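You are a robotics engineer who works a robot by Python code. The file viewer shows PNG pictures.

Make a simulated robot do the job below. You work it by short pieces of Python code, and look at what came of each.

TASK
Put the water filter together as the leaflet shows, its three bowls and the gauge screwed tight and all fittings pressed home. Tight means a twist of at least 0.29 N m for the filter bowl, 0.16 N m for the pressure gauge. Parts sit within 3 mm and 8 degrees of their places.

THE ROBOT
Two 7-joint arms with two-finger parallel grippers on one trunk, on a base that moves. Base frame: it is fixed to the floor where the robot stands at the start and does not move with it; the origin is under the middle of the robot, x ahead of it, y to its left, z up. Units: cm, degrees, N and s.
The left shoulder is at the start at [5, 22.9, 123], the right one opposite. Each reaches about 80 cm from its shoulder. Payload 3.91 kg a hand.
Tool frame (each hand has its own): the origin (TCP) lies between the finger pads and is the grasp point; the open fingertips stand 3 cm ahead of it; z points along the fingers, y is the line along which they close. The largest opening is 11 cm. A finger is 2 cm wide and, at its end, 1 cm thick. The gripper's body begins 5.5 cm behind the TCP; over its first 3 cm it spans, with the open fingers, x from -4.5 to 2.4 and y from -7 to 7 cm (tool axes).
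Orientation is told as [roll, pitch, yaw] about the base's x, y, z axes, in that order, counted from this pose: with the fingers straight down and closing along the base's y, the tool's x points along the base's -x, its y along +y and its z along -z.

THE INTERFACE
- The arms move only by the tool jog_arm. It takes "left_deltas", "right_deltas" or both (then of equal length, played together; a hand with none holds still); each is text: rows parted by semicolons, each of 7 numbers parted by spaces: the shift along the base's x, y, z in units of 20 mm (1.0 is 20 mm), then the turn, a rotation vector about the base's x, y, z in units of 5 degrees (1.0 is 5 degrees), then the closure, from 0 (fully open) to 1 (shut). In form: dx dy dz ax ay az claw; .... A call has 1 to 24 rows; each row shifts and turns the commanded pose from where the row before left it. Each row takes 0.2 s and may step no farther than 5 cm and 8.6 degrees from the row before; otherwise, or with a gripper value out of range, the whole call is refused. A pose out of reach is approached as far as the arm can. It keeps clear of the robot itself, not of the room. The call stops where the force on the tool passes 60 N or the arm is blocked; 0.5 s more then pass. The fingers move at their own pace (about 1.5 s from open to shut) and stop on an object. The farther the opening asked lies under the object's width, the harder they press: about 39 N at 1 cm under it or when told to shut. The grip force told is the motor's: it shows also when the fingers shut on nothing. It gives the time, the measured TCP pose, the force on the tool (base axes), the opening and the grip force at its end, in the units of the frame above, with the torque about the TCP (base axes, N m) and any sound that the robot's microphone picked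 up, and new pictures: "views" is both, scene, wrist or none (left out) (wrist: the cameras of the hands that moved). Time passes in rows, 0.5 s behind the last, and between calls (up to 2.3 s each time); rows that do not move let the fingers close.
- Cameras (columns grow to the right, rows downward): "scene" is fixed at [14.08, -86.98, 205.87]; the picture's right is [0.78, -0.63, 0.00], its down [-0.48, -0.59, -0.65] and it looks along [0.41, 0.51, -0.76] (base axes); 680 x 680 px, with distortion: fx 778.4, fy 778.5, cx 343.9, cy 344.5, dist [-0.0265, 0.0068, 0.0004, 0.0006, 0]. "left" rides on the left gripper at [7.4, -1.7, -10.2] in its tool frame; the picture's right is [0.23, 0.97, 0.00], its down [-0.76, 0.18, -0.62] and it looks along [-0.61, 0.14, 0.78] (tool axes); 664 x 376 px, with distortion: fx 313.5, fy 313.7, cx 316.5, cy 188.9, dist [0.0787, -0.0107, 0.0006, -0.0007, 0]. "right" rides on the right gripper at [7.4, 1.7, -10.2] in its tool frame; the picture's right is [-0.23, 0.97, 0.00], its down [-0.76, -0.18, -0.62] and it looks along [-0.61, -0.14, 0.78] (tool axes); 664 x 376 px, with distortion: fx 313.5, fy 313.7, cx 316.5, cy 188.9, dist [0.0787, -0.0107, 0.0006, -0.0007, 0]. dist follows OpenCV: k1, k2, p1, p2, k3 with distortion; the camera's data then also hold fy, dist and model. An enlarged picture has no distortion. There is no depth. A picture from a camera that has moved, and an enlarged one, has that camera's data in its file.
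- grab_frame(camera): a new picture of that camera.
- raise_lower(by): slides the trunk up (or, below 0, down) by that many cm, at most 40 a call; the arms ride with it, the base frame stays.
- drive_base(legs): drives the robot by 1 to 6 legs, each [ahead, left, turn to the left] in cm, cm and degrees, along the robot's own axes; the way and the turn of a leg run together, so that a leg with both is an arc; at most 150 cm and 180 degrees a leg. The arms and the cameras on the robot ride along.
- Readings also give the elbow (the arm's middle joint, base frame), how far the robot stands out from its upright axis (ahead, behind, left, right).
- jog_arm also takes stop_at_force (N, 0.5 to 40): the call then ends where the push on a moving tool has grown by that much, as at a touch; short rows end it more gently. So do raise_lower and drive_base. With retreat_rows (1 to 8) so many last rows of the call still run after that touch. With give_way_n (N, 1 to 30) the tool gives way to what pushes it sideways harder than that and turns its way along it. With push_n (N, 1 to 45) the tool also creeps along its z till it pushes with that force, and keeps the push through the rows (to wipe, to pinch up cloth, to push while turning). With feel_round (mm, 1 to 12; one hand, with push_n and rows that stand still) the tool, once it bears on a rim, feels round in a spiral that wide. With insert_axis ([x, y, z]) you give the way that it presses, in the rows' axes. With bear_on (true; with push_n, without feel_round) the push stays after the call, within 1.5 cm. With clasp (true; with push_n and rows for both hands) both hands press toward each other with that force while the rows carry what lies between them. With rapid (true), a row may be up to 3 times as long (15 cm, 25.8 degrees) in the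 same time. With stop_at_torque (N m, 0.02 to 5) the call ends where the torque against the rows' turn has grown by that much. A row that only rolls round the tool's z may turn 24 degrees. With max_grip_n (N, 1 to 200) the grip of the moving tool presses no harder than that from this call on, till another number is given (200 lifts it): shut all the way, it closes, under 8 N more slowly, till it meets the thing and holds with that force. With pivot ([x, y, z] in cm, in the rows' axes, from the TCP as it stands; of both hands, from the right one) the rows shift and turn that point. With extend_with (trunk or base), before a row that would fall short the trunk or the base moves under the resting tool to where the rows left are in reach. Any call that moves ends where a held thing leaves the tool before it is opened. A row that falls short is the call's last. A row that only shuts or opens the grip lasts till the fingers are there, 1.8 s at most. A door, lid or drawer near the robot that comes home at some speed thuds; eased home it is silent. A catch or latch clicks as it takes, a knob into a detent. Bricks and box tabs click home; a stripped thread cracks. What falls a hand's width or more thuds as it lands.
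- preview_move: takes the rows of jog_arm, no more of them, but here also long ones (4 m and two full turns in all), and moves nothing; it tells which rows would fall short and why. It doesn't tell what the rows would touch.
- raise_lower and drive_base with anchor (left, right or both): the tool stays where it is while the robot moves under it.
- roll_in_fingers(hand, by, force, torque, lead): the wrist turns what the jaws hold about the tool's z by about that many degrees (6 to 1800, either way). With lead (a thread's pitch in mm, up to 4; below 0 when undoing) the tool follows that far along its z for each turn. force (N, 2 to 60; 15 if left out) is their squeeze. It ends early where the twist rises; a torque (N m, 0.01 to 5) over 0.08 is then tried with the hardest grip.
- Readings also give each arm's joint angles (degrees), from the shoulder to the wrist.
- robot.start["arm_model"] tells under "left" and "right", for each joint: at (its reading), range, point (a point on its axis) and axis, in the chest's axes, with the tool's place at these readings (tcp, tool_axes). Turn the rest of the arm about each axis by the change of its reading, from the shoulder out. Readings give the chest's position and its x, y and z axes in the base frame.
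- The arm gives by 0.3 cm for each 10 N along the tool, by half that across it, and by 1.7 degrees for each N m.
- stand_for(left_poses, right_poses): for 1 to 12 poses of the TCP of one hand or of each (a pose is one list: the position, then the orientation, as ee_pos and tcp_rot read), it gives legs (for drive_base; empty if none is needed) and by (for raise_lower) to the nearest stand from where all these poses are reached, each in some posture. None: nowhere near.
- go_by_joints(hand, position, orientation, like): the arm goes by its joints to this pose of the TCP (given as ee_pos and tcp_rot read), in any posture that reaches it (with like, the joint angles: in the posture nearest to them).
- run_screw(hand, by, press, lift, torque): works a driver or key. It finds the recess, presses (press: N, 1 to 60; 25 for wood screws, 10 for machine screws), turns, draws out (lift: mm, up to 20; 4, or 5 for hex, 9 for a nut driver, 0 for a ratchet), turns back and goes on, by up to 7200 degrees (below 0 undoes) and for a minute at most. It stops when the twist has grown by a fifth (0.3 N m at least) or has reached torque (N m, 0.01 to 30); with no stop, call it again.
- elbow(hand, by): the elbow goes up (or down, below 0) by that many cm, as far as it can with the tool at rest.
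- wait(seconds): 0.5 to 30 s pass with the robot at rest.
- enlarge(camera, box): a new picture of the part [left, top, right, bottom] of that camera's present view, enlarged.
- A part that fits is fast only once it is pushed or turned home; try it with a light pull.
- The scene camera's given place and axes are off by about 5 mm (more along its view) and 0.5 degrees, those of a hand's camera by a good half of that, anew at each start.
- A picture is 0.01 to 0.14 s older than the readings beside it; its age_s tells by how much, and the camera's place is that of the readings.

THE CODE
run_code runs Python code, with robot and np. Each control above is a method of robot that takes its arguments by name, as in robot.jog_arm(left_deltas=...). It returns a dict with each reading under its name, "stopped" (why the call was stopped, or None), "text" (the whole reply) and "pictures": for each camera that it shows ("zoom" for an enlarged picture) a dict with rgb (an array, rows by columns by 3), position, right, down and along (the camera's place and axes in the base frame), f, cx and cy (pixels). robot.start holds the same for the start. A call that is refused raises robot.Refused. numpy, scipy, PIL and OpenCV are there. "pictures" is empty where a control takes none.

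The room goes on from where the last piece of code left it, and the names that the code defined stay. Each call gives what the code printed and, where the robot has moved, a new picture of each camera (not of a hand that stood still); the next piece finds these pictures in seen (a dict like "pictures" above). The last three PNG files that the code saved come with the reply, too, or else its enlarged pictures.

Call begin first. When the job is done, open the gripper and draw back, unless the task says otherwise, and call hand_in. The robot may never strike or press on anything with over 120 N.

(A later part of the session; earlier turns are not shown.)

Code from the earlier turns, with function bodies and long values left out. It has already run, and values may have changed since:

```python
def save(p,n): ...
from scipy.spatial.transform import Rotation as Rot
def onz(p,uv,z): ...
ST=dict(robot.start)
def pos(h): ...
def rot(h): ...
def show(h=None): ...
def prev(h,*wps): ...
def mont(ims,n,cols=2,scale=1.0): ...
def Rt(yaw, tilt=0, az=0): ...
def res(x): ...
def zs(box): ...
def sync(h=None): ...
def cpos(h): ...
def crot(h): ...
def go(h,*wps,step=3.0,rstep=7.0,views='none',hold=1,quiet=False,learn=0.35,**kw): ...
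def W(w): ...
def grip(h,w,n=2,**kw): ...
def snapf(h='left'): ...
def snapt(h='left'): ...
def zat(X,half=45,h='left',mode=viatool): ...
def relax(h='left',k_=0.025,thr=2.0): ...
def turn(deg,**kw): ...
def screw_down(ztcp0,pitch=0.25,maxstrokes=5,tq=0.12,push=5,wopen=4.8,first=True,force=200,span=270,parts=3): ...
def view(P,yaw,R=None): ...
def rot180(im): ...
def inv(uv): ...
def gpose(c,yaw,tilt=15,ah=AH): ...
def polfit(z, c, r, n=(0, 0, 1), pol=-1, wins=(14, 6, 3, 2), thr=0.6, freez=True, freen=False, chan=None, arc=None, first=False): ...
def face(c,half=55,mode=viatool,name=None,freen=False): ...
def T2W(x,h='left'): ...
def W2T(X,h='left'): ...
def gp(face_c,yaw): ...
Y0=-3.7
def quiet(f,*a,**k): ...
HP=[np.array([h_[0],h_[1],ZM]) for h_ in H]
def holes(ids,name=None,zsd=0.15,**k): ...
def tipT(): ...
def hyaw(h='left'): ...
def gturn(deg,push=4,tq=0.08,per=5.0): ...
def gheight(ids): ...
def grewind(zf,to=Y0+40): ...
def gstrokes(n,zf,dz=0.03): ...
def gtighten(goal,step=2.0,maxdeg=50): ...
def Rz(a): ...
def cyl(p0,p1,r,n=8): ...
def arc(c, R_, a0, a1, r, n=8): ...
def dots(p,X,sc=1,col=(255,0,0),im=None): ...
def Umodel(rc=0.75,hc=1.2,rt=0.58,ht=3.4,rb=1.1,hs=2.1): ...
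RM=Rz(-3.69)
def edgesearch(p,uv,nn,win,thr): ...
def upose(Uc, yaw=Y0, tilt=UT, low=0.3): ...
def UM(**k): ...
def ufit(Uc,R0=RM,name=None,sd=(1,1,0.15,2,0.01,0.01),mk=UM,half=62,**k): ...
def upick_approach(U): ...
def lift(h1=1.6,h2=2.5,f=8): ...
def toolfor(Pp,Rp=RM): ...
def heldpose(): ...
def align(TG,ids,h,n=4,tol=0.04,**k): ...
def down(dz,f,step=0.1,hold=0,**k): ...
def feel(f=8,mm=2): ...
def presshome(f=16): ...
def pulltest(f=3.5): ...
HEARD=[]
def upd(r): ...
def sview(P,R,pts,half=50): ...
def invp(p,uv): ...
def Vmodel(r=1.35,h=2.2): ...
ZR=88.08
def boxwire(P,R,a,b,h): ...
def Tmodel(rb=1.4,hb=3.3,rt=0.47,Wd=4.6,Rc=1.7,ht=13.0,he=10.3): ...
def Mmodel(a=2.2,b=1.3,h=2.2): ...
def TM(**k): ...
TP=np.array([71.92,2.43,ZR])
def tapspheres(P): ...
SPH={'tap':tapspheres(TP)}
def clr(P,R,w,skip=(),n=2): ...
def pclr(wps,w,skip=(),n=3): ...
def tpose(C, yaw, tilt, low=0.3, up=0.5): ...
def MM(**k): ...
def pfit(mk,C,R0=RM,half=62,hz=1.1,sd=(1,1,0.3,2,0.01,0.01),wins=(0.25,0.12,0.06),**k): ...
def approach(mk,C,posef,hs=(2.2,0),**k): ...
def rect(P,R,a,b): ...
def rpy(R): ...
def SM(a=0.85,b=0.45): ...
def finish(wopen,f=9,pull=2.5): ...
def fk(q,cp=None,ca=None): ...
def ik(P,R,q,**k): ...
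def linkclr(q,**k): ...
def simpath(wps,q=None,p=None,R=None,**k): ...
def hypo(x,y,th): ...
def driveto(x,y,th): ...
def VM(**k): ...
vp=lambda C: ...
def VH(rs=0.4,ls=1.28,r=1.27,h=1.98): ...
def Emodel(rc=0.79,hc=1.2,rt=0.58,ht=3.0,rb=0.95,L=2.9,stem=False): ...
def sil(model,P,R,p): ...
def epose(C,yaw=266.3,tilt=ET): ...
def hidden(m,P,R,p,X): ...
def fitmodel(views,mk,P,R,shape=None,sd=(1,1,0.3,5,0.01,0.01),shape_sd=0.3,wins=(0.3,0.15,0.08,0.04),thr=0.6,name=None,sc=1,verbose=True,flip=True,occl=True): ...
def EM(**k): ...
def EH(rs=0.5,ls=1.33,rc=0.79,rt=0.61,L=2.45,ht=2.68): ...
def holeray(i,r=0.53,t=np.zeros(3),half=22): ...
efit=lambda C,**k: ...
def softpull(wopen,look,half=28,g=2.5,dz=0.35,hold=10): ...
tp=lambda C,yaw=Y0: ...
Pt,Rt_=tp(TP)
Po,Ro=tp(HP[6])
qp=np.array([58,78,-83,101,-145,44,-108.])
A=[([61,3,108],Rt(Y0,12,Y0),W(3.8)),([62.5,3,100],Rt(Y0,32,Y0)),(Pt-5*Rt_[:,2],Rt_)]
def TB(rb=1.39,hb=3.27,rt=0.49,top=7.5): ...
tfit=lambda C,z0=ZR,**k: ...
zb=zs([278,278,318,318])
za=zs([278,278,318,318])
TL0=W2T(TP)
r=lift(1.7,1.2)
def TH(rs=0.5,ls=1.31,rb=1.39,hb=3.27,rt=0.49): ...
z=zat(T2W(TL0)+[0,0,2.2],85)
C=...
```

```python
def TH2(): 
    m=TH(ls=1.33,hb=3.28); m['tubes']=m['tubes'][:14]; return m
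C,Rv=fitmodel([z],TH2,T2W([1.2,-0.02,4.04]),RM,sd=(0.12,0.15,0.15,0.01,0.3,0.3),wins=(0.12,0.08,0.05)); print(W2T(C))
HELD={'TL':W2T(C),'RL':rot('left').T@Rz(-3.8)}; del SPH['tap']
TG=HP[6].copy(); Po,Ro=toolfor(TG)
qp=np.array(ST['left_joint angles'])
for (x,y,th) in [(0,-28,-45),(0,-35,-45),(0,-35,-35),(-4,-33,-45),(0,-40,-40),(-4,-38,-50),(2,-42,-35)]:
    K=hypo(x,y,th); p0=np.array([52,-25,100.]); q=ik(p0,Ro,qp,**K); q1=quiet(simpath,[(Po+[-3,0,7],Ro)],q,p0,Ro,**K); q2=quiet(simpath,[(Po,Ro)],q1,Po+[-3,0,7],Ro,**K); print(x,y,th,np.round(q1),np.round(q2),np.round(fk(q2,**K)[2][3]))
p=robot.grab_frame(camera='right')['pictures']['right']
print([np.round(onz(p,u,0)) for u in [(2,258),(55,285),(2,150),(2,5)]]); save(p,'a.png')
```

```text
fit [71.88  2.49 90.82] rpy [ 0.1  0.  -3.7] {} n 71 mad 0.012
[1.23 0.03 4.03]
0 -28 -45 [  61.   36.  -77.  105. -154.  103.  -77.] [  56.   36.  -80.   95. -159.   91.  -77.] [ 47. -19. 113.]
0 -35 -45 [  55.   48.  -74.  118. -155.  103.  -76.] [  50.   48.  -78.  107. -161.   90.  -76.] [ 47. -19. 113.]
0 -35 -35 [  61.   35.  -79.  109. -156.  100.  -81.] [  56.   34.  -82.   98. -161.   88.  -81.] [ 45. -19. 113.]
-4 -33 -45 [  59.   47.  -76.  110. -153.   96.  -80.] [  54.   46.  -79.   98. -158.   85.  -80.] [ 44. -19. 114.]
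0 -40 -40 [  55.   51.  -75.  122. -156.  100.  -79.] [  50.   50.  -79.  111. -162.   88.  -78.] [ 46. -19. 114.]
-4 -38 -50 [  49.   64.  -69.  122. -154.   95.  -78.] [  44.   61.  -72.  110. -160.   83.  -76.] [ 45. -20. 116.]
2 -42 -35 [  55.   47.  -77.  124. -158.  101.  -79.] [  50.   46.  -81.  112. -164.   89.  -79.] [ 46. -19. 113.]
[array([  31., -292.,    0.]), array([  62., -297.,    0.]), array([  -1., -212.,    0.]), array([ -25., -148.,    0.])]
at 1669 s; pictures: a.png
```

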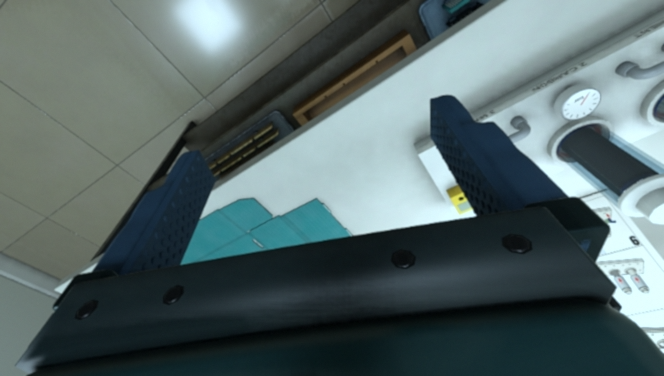

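```python
K=hypo(-4,-66,-25); p0=Po+[-3,0,10]; q=ik(p0,Ro,qp,**K); simpath([(Po+[0,0,5],Ro),(Po,Ro)],q,p0,Ro,**K)
R=crot('left')
B=[(cpos('left')+[-1,0,5],R),([63,2.5,106],R)]
print(prev('left',*B)); r=go('left',*B,step=1.5); show('left')
r=driveto(-4,-22,-25.1)
print('tap at',heldpose()[0])
r=driveto(-4,-66,-25.1)
print('tap at',heldpose()[0], HEARD[-1:])
```

```text
[ 54. -49.  98.] q [  56.   78.  -82.  118. -153.   59.  -96.] limit margin 11 elbow [ 29. -23. 123.] (15.5, 'wristhub', 'c2')
[ 54. -49.  93.] q [  52.   74.  -85.  113. -160.   55.  -91.] limit margin 4 elbow [ 30. -24. 121.] (13.8, 'wristhub', 'c2')
every row is in reach
left p [ 63.05   2.63 105.92] r [ -0.1 -41.8  -3.3] F [ 0.1  0.4 -1.1] M [0.01 0.02 0.04] w 2.68 g 24.8 q [  61.   93.  -77.  123. -138.   55. -109.] el [ 33.  27. 128.]
None (array([ -3.93, -22.28, 127.62]), np.float64(-25.055660628019652))
left p [ 54.37   0.39 105.99] r [ -0.1 -41.9  -3.2] F [ 0.2 -0.1 -0.2] M [ 0.05  0.03 -0.01] w 2.68 g 24.4 q [  61.   93.  -77.  123. -138.   55. -109.] el [ 24.  24. 128.]
right p [ 21.39 -56.17 119.55] r [  0.    0.1 -25.1] F [-0.7  0.7 -0.6] M [ 0.    0.02 -0.02] w 11.0 g 0.0 q [  95.   52.  -74.  120.  -77.  106. -110.] el [ -0. -75. 130.]
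tap at [ 56.15   0.31 102.17]
None (array([ -3.83, -66.16, 127.56]), np.float64(-24.399382132543856))
left p [ 54.07 -42.78 105.9 ] r [ -0.1 -41.7  -2.7] F [ 0.7 -0.2 -1.3] M [0.01 0.   0.02] w 2.72 g 24.7 q [  61.   93.  -77.  123. -138.   55. -109.] el [ 24. -19. 128.]
right p [ 21.61 -99.83 119.51] r [  0.    0.1 -24.4] F [-0.1 -0.4  0.5] M [ 0.02 -0.01  0.02] w 11.0 g 0.0 q [  95.   52.  -74.  120.  -77.  106. -110.] el [  -0. -119.  130.]
tap at [ 55.84 -42.84 102.07] [(1633.1, 'heard: snap')]
at 1676 s; pictures: scene, right, left
```

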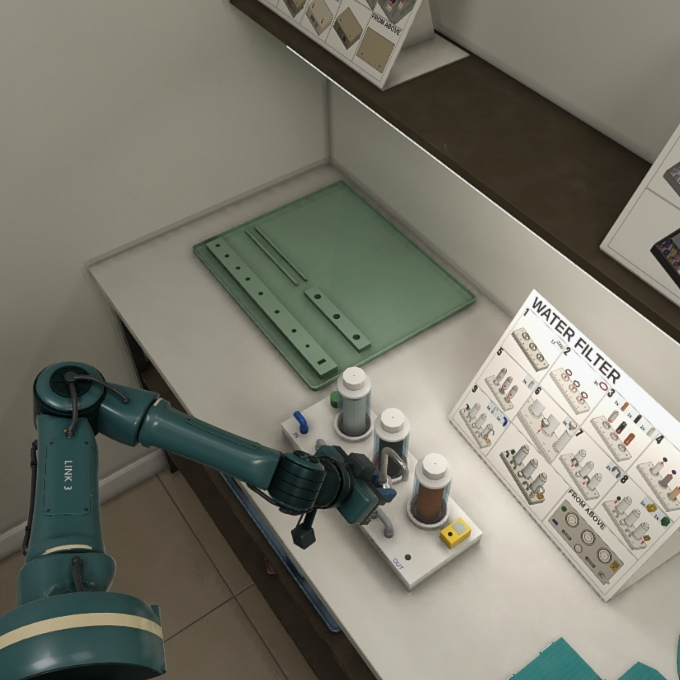

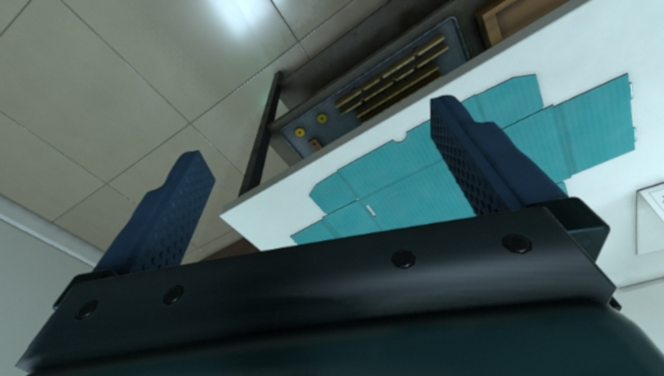

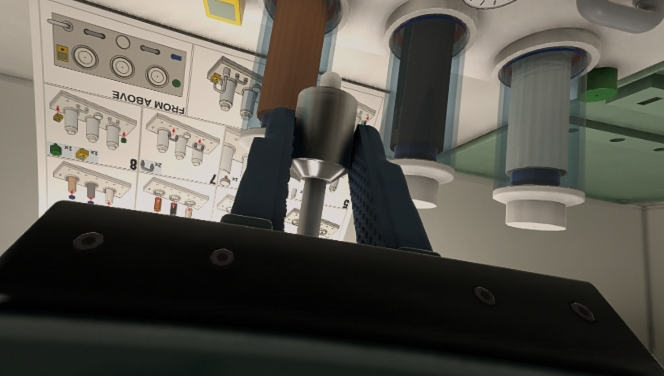

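```python
r=driveto(-8.5,-69,-24.4)
z=zat(T2W(HELD['TL'])+[0,0,2.2],85)
Pp,Rp=heldpose(); C,Rv=fitmodel([z],TH2,Pp,Rp,sd=(0.12,0.15,0.15,0.01,1,1),wins=(0.15,0.08,0.05),name='b.png'); print(W2T(C),HELD['TL'],np.round(Rot.from_matrix(Rv@Rp.T).as_rotvec(degrees=True),1))
B=[(Po+[-0.5,-0.3,11],Ro),(Po+[0,0,3.6],Ro)]
pv=prev('left',*B,(Po,Ro)); print(pv); print(pclr(B+[(Po,Ro)],2.8,n=4)); simpath(B+[(Po,Ro)]); assert pv=='every row is in reach'
r=go('left',B[0],step=1.5); r=go('left',B[1],step=1.0,stop_at_force=3,hold=2); go('left',(None,),hold=1); show('left')
save(snapt(),'a.png'); save(zs([355,470,455,580]),'c.png')
```

```text
None (array([ -8.49, -68.9 , 127.69]), np.float64(-24.406967127252464))
left p [ 49.3  -45.79 105.97] r [ -0.1 -41.8  -2.7] F [ 0.3 -0.6 -1.6] M [0.   0.05 0.02] w 2.72 g 25.1 q [  61.   93.  -77.  123. -138.   55. -109.] el [ 19. -22. 128.]
right p [  16.82 -102.47  119.49] r [  0.    0.1 -24.5] F [ 0.6 -0.2  0.3] M [ 0.01 -0.01  0.01] w 11.0 g 0.0 q [  95.   52.  -74.  120.  -77.  106. -110.] el [  -5. -122.  130.]
fit [ 51.04 -45.85 102.16] rpy [-0.6 -0.5 -3.2] {} n 73 mad 0.009
[1.24 0.03 4.01] [1.23 0.03 4.03] [-0.7 -0.3 -0. ]
every row is in reach
[(1.2, 'finger', 'u5', (54, -49, 93)), (3.4, 'finger', 's2', (54, -49, 93)), (4.2, 'finger', 'c2', (54, -49, 95)), (5.7, 'finger', 'k2', (54, -49, 103))]
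[ 54. -49. 104.] q [  62.   81.  -77.  113. -139.   58. -111.] limit margin 24 elbow [ 24. -25. 125.] (19.0, 'wristhub', 'k2')
[ 54. -49.  97.] q [  55.   76.  -81.  106. -149.   50. -103.] limit margin 15 elbow [ 25. -26. 123.] (14.9, 'wristhub', 'c2')
[ 54. -49.  93.] q [  52.   73.  -83.  102. -154.   47.  -99.] limit margin 10 elbow [ 25. -27. 121.] (13.8, 'wristhub', 'c2')
left p [ 54.49 -48.98  96.88] r [ -0.1 -41.5  -3.2] F [-0.5  0.  -1.9] M [ 0.   -0.03  0.  ] w 2.72 g 24.9 q [  54.   76.  -79.  106. -149.   50. -104.] el [ 24. -26. 122.]
at 1683 s; pictures: scene, right, left, b.png, a.png, c.png
```

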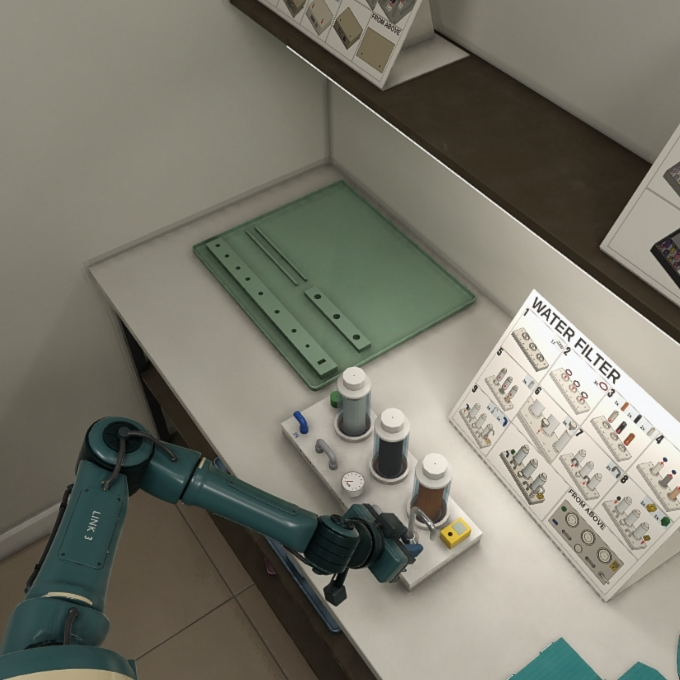

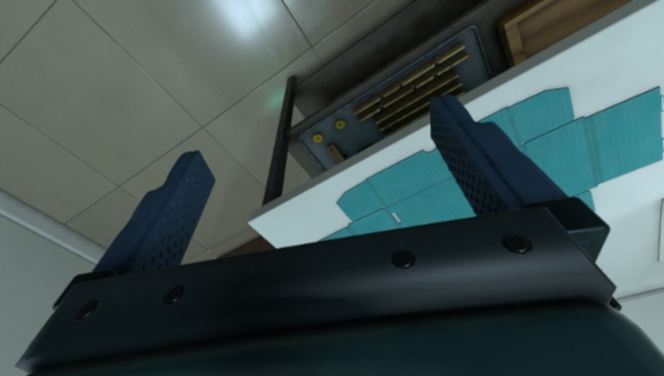

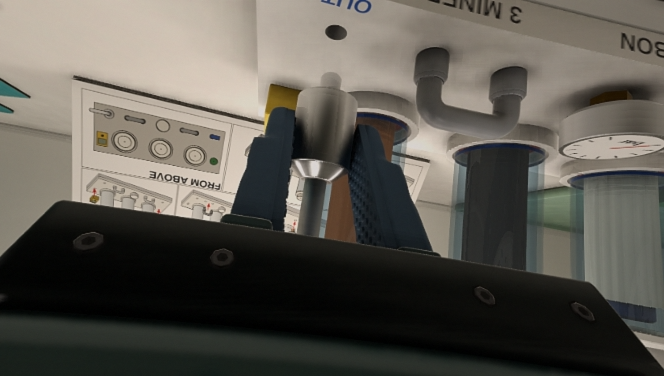

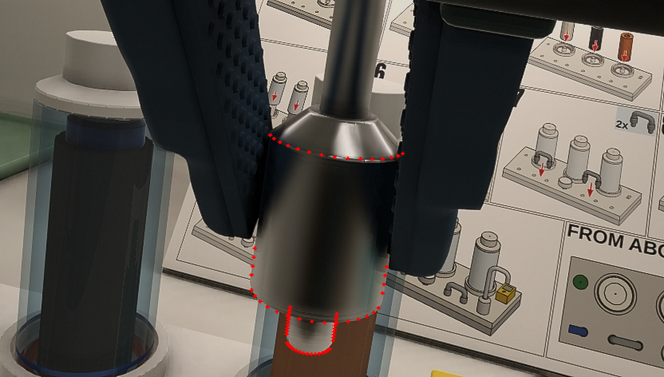

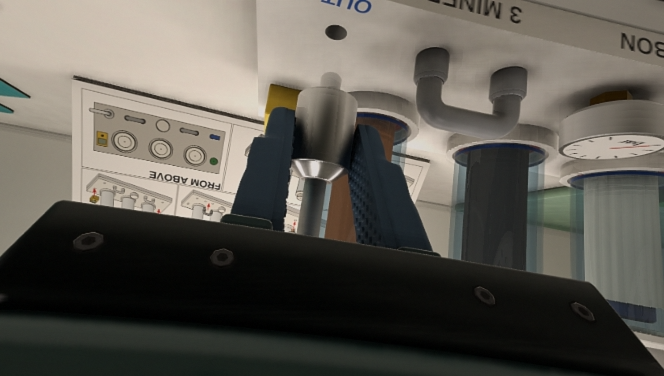

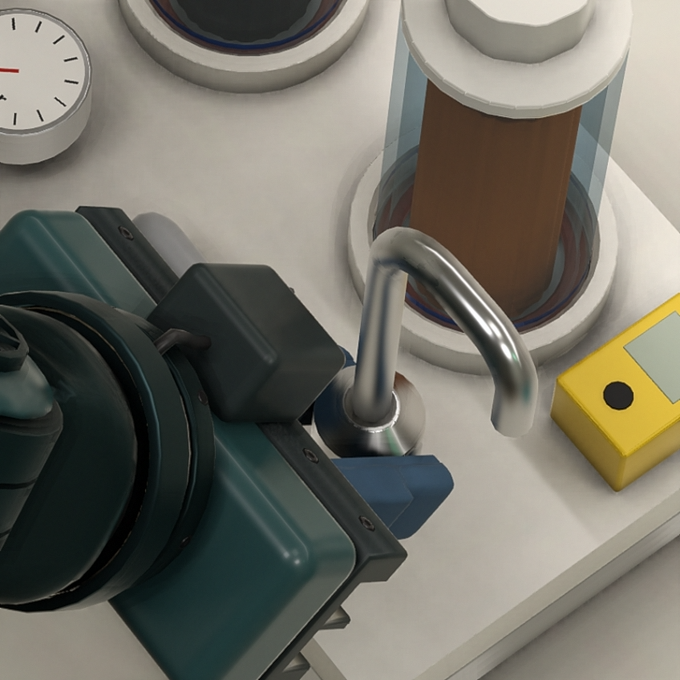

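```python
def TU():
    m=TM(); m['tubes']=m['tubes'][8:]; m['rims']=[([0,0,3.27],1.39,'far'),m['rims'][2]]; return m
zsn=zs([395,495,445,555]); Pp,Rp=heldpose(); C,Rv=fitmodel([zsn],TU,Pp,Rp,sd=(0.3,0.3,0.02,3,2,2),wins=(0.5,0.3,0.15),name='b.png',flip=False,occl=False); print(C-Pp)
if len(HP)==10: HP.append((HP[4]+HP[5])/2)
_holeray3=holeray
def holeray(i,r=0.53,t=np.zeros(3),half=22):
    if i!=10: return _holeray3(i,r,t,half)
    z=zat(HP[10]+[0,0,1.5],70); c,_=fitmodel([z],UM,HP[10],RM,sd=(0.2,0.2,0.1,0.5,0.3,0.3),wins=(0.2,0.1,0.05),verbose=False); o=np.array(z['position']); v=c-o; return o,v/np.linalg.norm(v),c,z
t=holes([6,10],'a.png',zsd=0.07)
t,d=align(TG,[6,10],2.2,n=5,tol=0.035,zsd=0.07)
r=down(0.6,3,step=0.2)
z1=zat(TG+[0,0,0.7],28); mont([rot180(z1['rgb'])],'c.png',1)
```

```text
fit [ 56.25 -49.05  93.05] rpy [-0.3  0.3 -3.6] {} n 94 mad 0.014
[ 0.    0.01 -0.  ]
manifold offset [-0.07  0.01 -0.04] res [0.015, 0.013]
need [-0.11 -0.11 -1.22] offset [-0.07  0.01 -0.04]
need [-0.03 -0.   -0.14] offset [0.06 0.06 0.03]
left p [ 54.39 -49.2   95.15] r [ -0.1 -41.5  -3.2] F [ 0.3  0.2 -1.2] M [0.   0.   0.02] w 2.72 g 25.2 q [  52.   75.  -80.  104. -152.   48. -102.] el [ 25. -27. 122.]
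  part rel [-0.06 -0.09  1.66]
at 1685 s; pictures: scene, left, b.png, a.png, c.png
```

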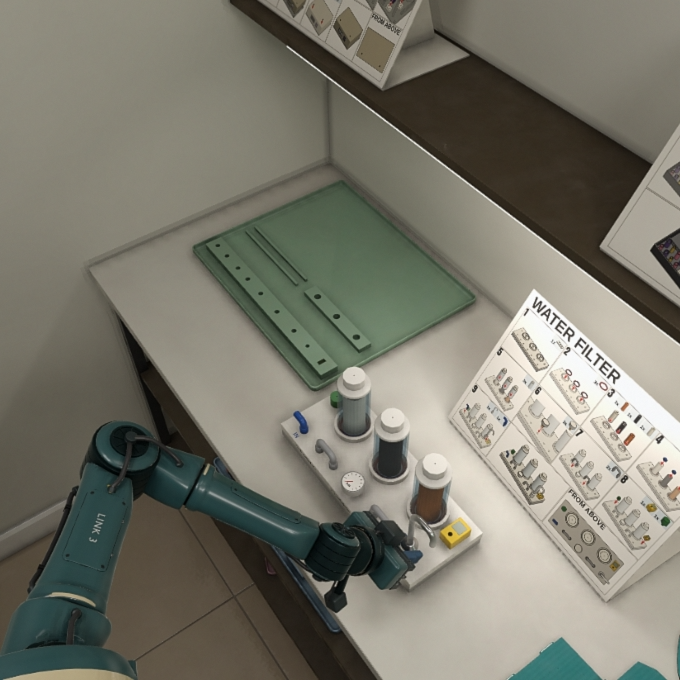

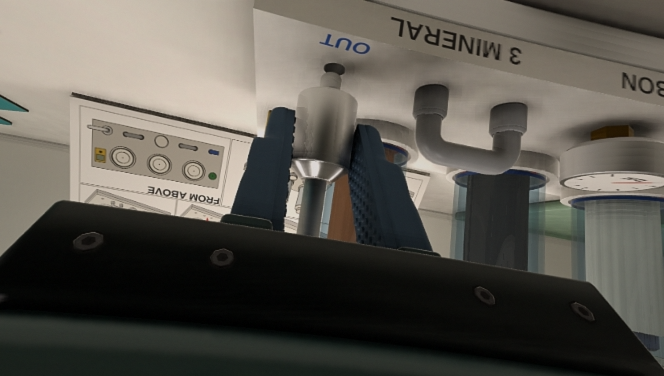

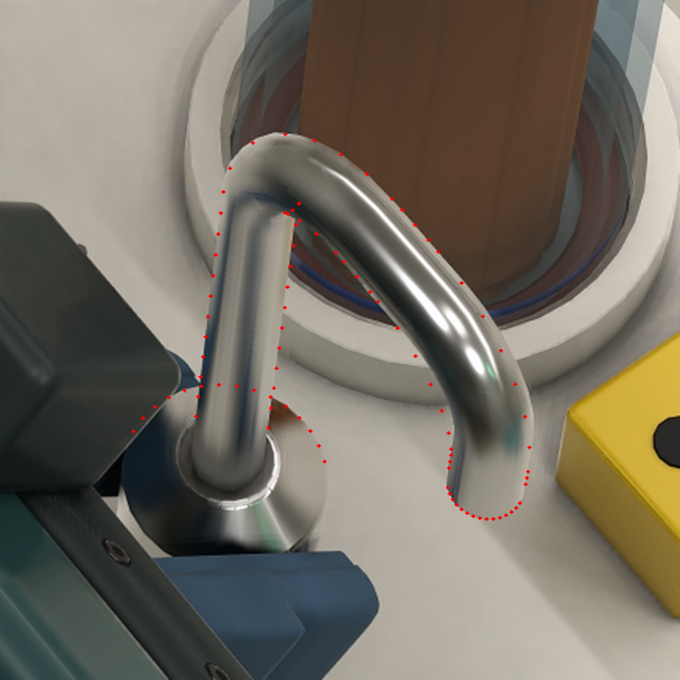

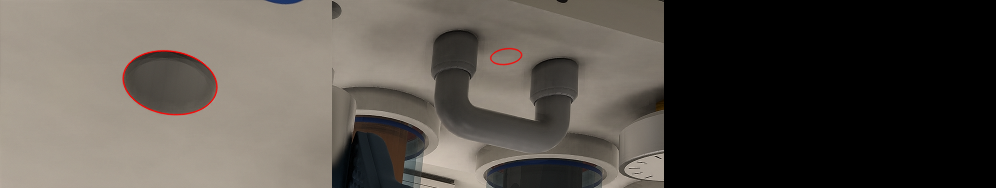

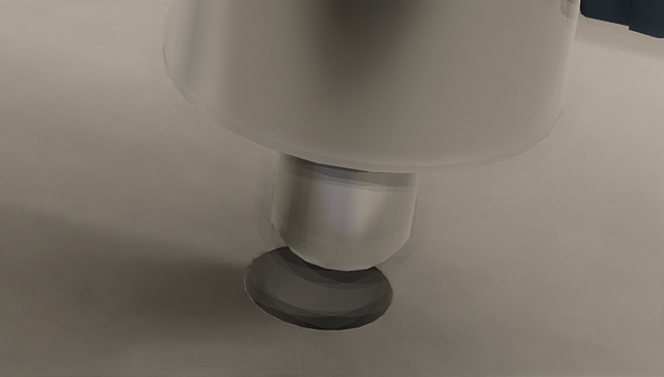

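```python
r=go('left',(cpos('left')+[0.02,0.08,-0.1],),learn=0,hold=2)
z1=zat(TG+[0,0,0.7],28); n0=len(HEARD)
r=down(2.1,5,step=0.1)
z2=zat(TG+[0,0,0.7],28); mont([rot180(z1['rgb']),rot180(z2['rgb'])],'a.png',2); print(HEARD[n0:])
```

```text
>> stopped in row 11 (left hand): the force on the tool changed by as much as was asked; the commanded pose now lies on the row's line, as far along as the tool got
left p [ 54.54 -49.08  94.51] r [ -0.2 -41.5  -3.1] F [ 1.5 -0.8 -1.5] M [-0.02 -0.01  0.  ] w 2.72 g 24.9 q [  51.   74.  -80.  103. -153.   48. -101.] el [ 25. -27. 122.]
  part rel [0.09 0.02 1.02]
[]
at 1689 s; pictures: scene, left, a.png
```

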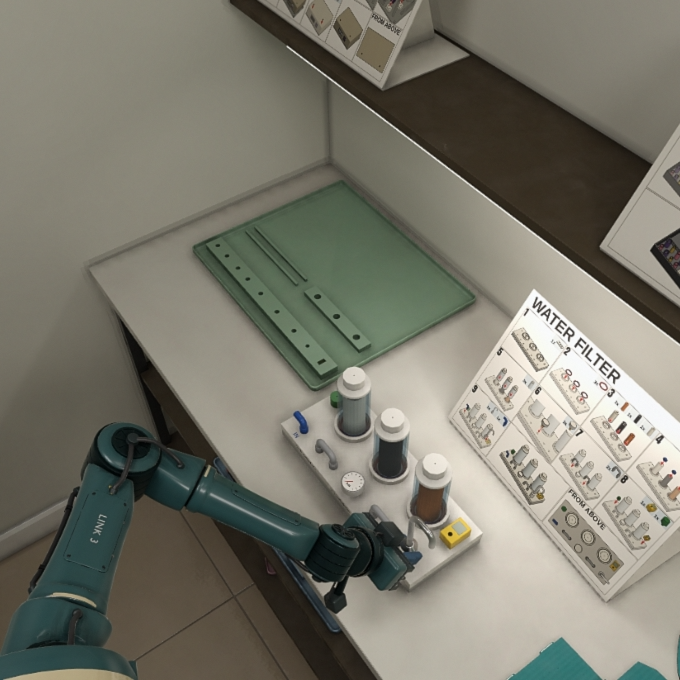

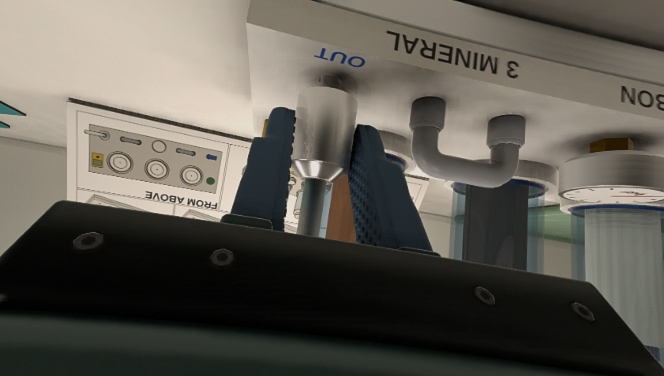

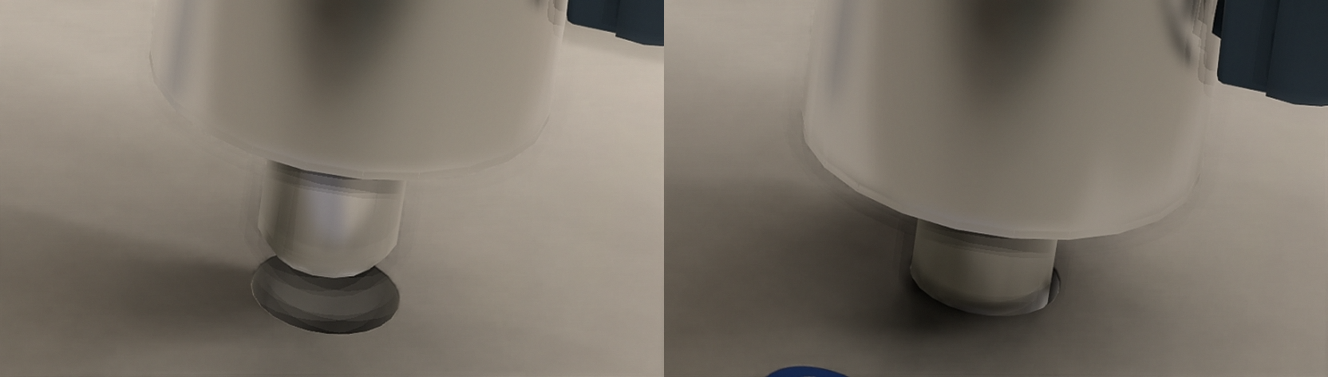

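```python
r=go('left',(cpos('left')+[0.05,-0.03,0],),learn=0,hold=3); print(ST['left_mean force'])
r=down(1.6,6,step=0.08); print(HEARD[n0:])
z2=zat(TG+[0,0,0.7],28); mont([rot180(z2['rgb'])],'a.png',1)
```

```text
[0.73, -0.56, -1.66]
  ** SOUND heard: snap
  >> heard: snap | stopped in row 18 (left hand): the force on the tool changed by as much as was asked; the commanded pose now lies on the row's line, as far along as the tool got
left p [ 54.48 -49.08  93.36] r [  0.  -41.8  -3.3] F [ 2.6 -1.9  0.6] M [0.01 0.06 0.02] w 2.72 g 24.7 q [  50.   73.  -80.  102. -154.   47. -100.] el [ 25. -27. 121.]
  part rel [ 0.05  0.03 -0.12]
[(1693.6, 'heard: snap')]
at 1694 s; pictures: scene, left, a.png
```

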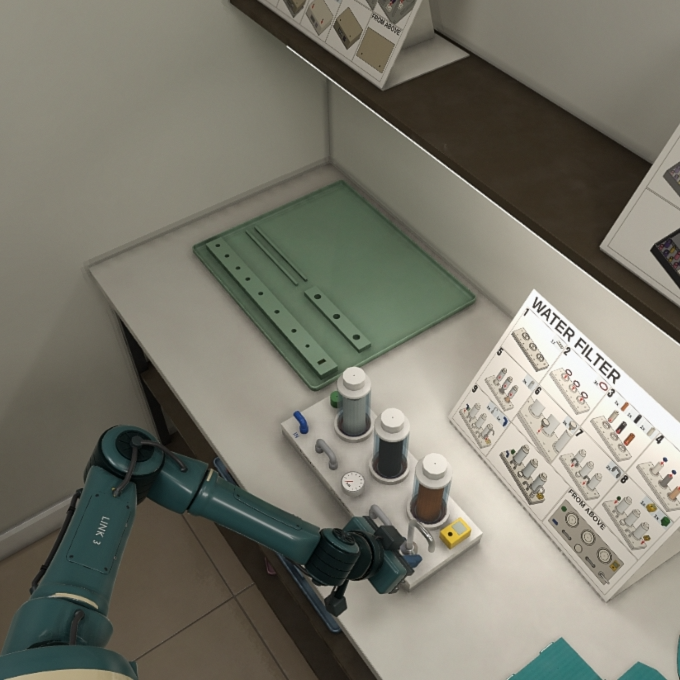

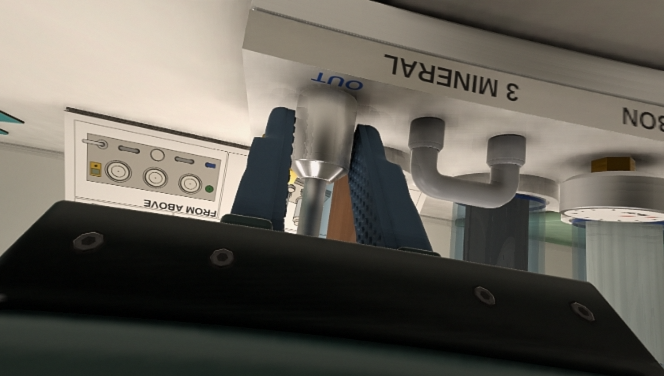

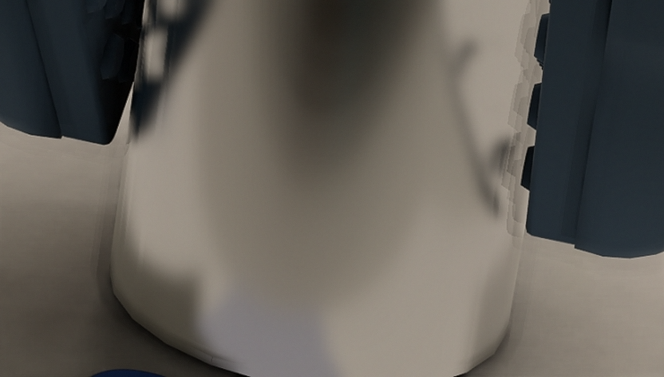

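```python
n0=len(HEARD)
grip('left',3.6,n=4); sync('left'); show('left')
r=go('left',(cpos('left')-4*rot('left')[:,2],),step=0.6,stop_at_force=3,learn=0,hold=2); show('left')
SPH['tap']=tapspheres(HP[6])
r=go('left',(cpos('left')+[-3,0,-1.5],None,0.0),step=0.8,stop_at_force=3,learn=0,hold=6) if pclr([(cpos('left')+[-3,0,-1.5],crot('left'))],11)[0][0]>1.0 else go('left',(cpos('left')+[-3,0,-1.5],),step=0.8,stop_at_force=3,learn=0,hold=2)
show('left'); print(HEARD[n0:])
ims=[zat(HP[6]+[0,0,1.2],35),zat(HP[10]+[0,0,1.2],40),zat(HP[3]+[0,0,1.2],35),snapt()]
mont([rot180(i['rgb']) for i in ims],'a.png',2)
zsn=zs([385,505,445,575]); C,Rv=fitmodel([zsn],TM,HP[6],RM,sd=(0.2,0.2,0.02,3,2,2),wins=(0.5,0.3,0.15),name='b.png',flip=False); print(C-HP[6])
```

```text
left p [ 54.41 -48.98  93.35] r [  0.  -41.8  -3.3] F [0.4 0.7 0.2] M [-0.01  0.03  0.03] w 3.56 g 0.0 q [  50.   73.  -80.  102. -155.   47. -100.] el [ 25. -27. 121.]
left p [ 51.84 -48.89  96.4 ] r [ -0.1 -41.8  -3.3] F [-0.1 -0.5 -0.4] M [ 0.02 -0.01  0.01] w 3.56 g 0.1 q [  50.   79.  -79.  111. -154.   51.  -99.] el [ 24. -26. 123.]
left p [ 48.8  -48.92  95.  ] r [ -0.1 -41.8  -3.3] F [-0.3  0.5 -0.3] M [-0.02 -0.02 -0.01] w 11.01 g 0.2 q [  47.   80.  -80.  116. -160.   52.  -92.] el [ 23. -25. 123.]
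[]
fit [ 56.26 -49.16  89.66] rpy [ 0.  -0.3 -3.4] {} n 121 mad 0.016
[ 0.06  0.02 -0.  ]
at 1700 s; pictures: scene, left, a.png, b.png
```

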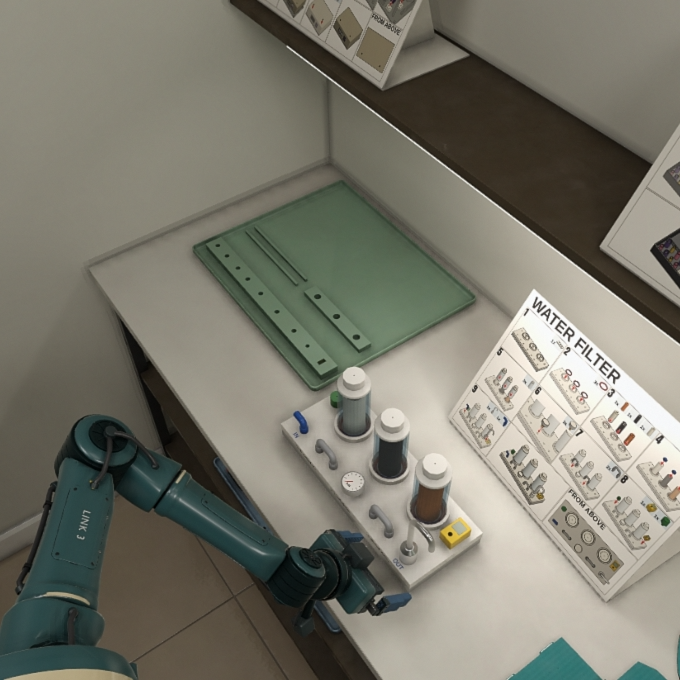

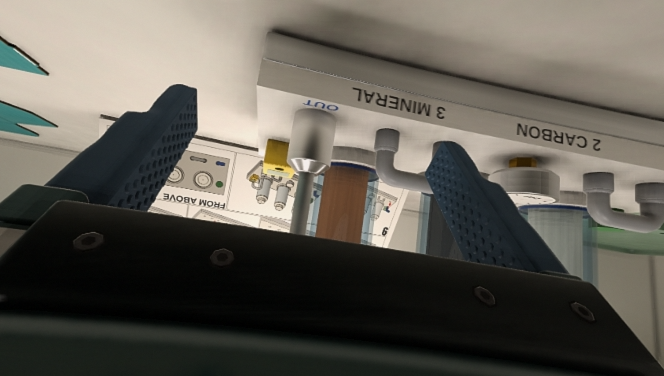

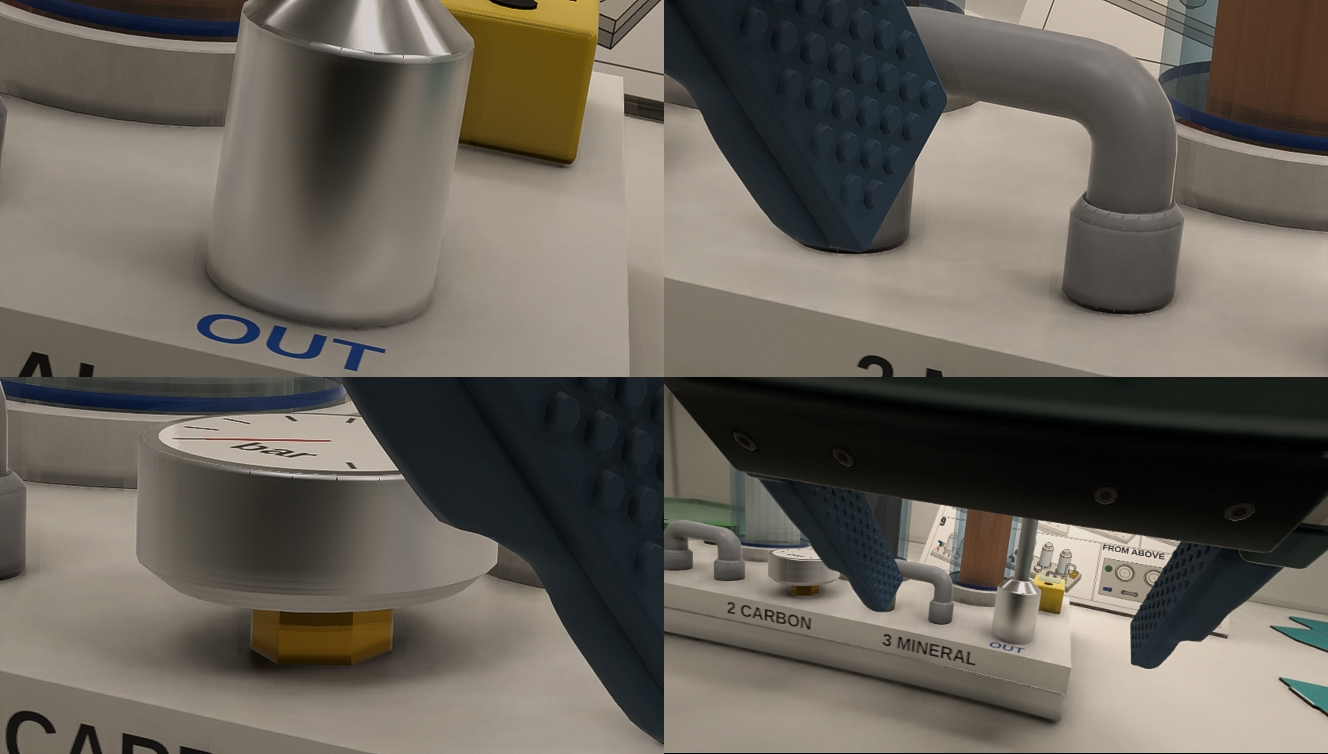

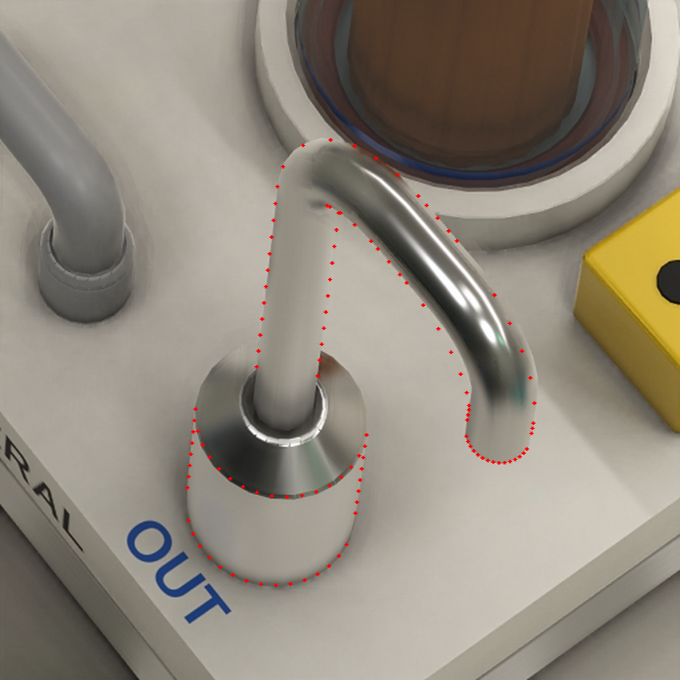

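```python
B=[([45,-49,101],Rt(Y0,35,Y0),0),([44,-47,112],Rt(Y0,12,Y0),0)]
print(prev('left',*B),pclr(B,11))
r=go('left',*B,step=1.5,rstep=4,hold=2,max_grip_n=200); show('left')
top=snapf(); save(top,'c.png')
r=go('left',([36,-42,117],Rt(Y0,0,0),0),step=2,hold=2); upd(robot.wait(seconds=3)); show()
zf=zs([270,355,495,595]); save(zf,'a.png'); save(zs([535,485,635,585]),'b.png')
for nm,mk,C0,box in [('elbow',EM,HP[0],[285,402,321,438]),('U1',UM,(HP[1]+HP[2])/2,[306,432,346,472]),('U2',UM,HP[10],[360,500,402,542]),('meter',MM,HP[8],[433,510,477,554])]:
    z=zs(box); C,Rv=fitmodel([z],mk,C0,RM,sd=(0.3,0.3,0.02,4,1,1),wins=(0.4,0.2,0.1),verbose=False); print(nm,np.round(C-C0,2),np.round(Rot.from_matrix(Rv@RM.T).as_rotvec(degrees=True),1))
print(HEARD)
```

```text
every row is in reach [(5.1, 'finger', 'u5', (48, -49, 96)), (5.8, 'finger', 'u4', (48, -49, 96)), (7.7, 'finger', 'tap', (46, -49, 99))]
left p [ 44.07 -46.9  112.12] r [ -0.2 -11.6  -3.7] F [-0.3 -1.2 -0.8] M [-0.04  0.05  0.03] w 11.01 g 0.0 q [  66.   87.  -60.  117.  -97.   89. -129.] el [ 21. -23. 127.]
left p [ 35.97 -42.18 117.13] r [ 0.  -0.1 -3.9] F [0.1 0.3 0.2] M [ 0.02  0.03 -0.02] w 11.01 g 0.1 q [  73.   99.  -57.  123.  -79.  102. -134.] el [ 16. -21. 130.]
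right p [  16.82 -102.46  119.5 ] r [  0.    0.1 -24.5] F [ 0.2 -0.7 -0.3] M [0.   0.04 0.  ] w 11.0 g 0.1 q [  95.   52.  -74.  120.  -77.  106. -110.] el [  -5. -122.  130.]
elbow [-0.01  0.03  0.  ] [ 0.5 -0.7  1. ]
U1 [-0.02 -0.03  0.  ] [-0.7  0.  -0. ]
U2 [ 0.01  0.   -0.  ] [-0.4  0.1 -0.1]
meter [ 0.07  0.03 -0.  ] [ 0.  -0.3  0.1]
[(1473.6, 'heard: snap'), (1528.4, 'heard: snap'), (1575.5, 'heard: snap'), (1580.5, 'heard: pop'), (1611.3, 'heard: snap'), (1620.1, 'heard: pop'), (1633.1, 'heard: snap'), (1693.6, 'heard: snap')]
at 1708 s; pictures: scene, left, c.png, a.png, b.png
```

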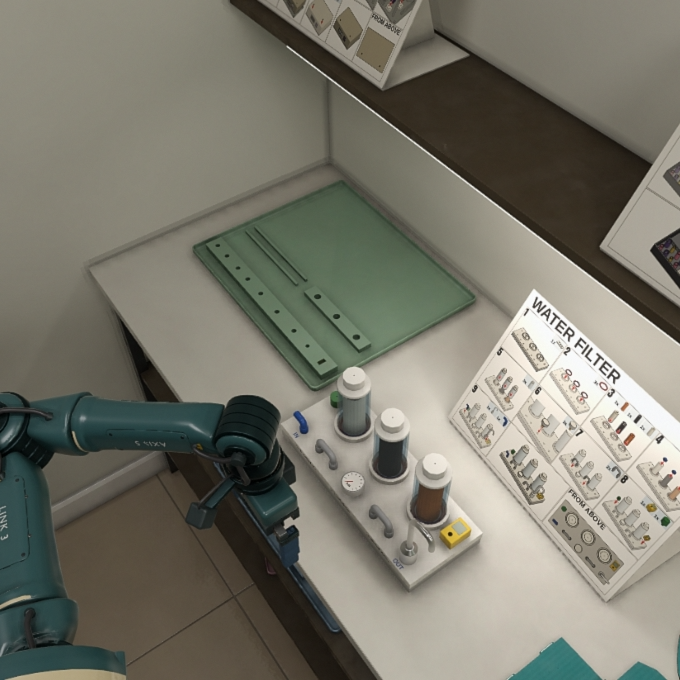

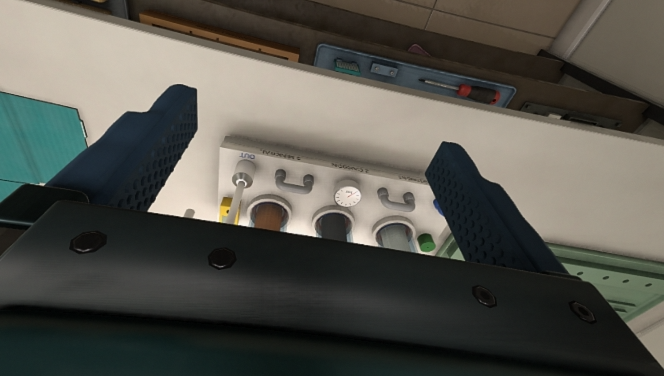

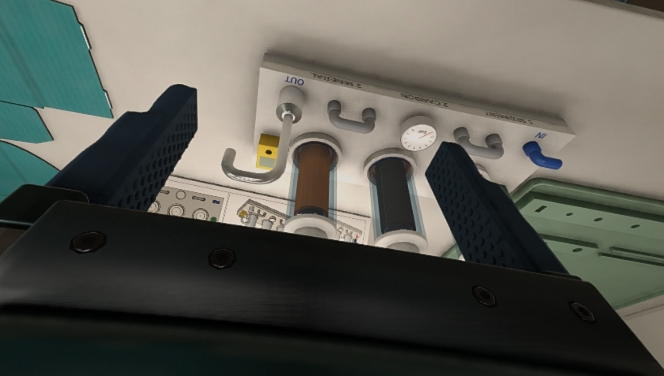

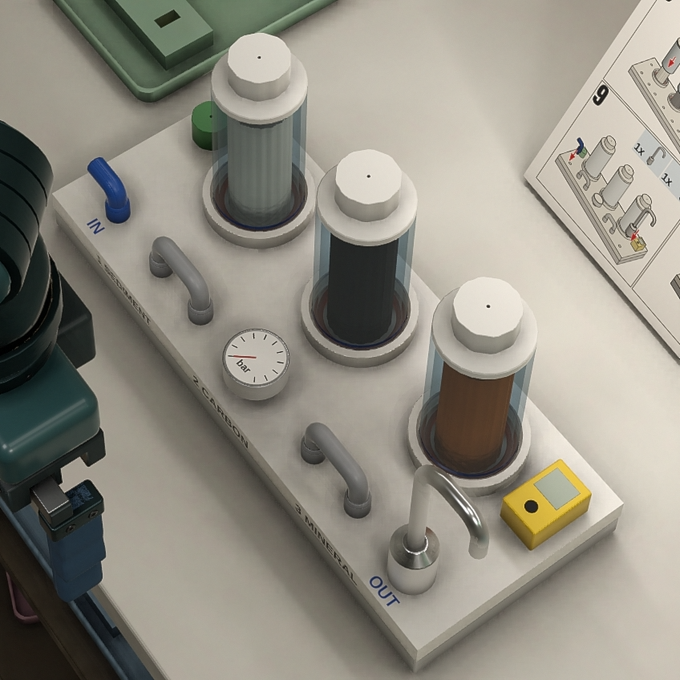

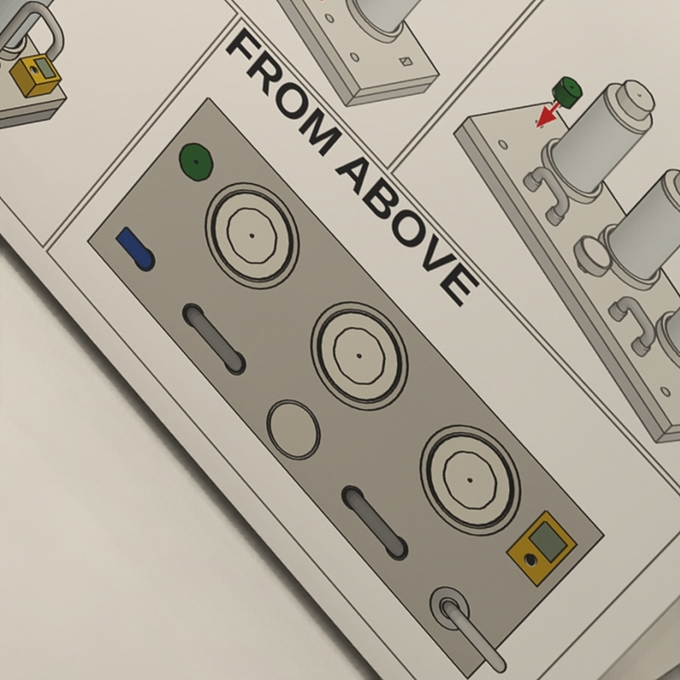

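Request:
hand_in()

```text
Handed in.
```

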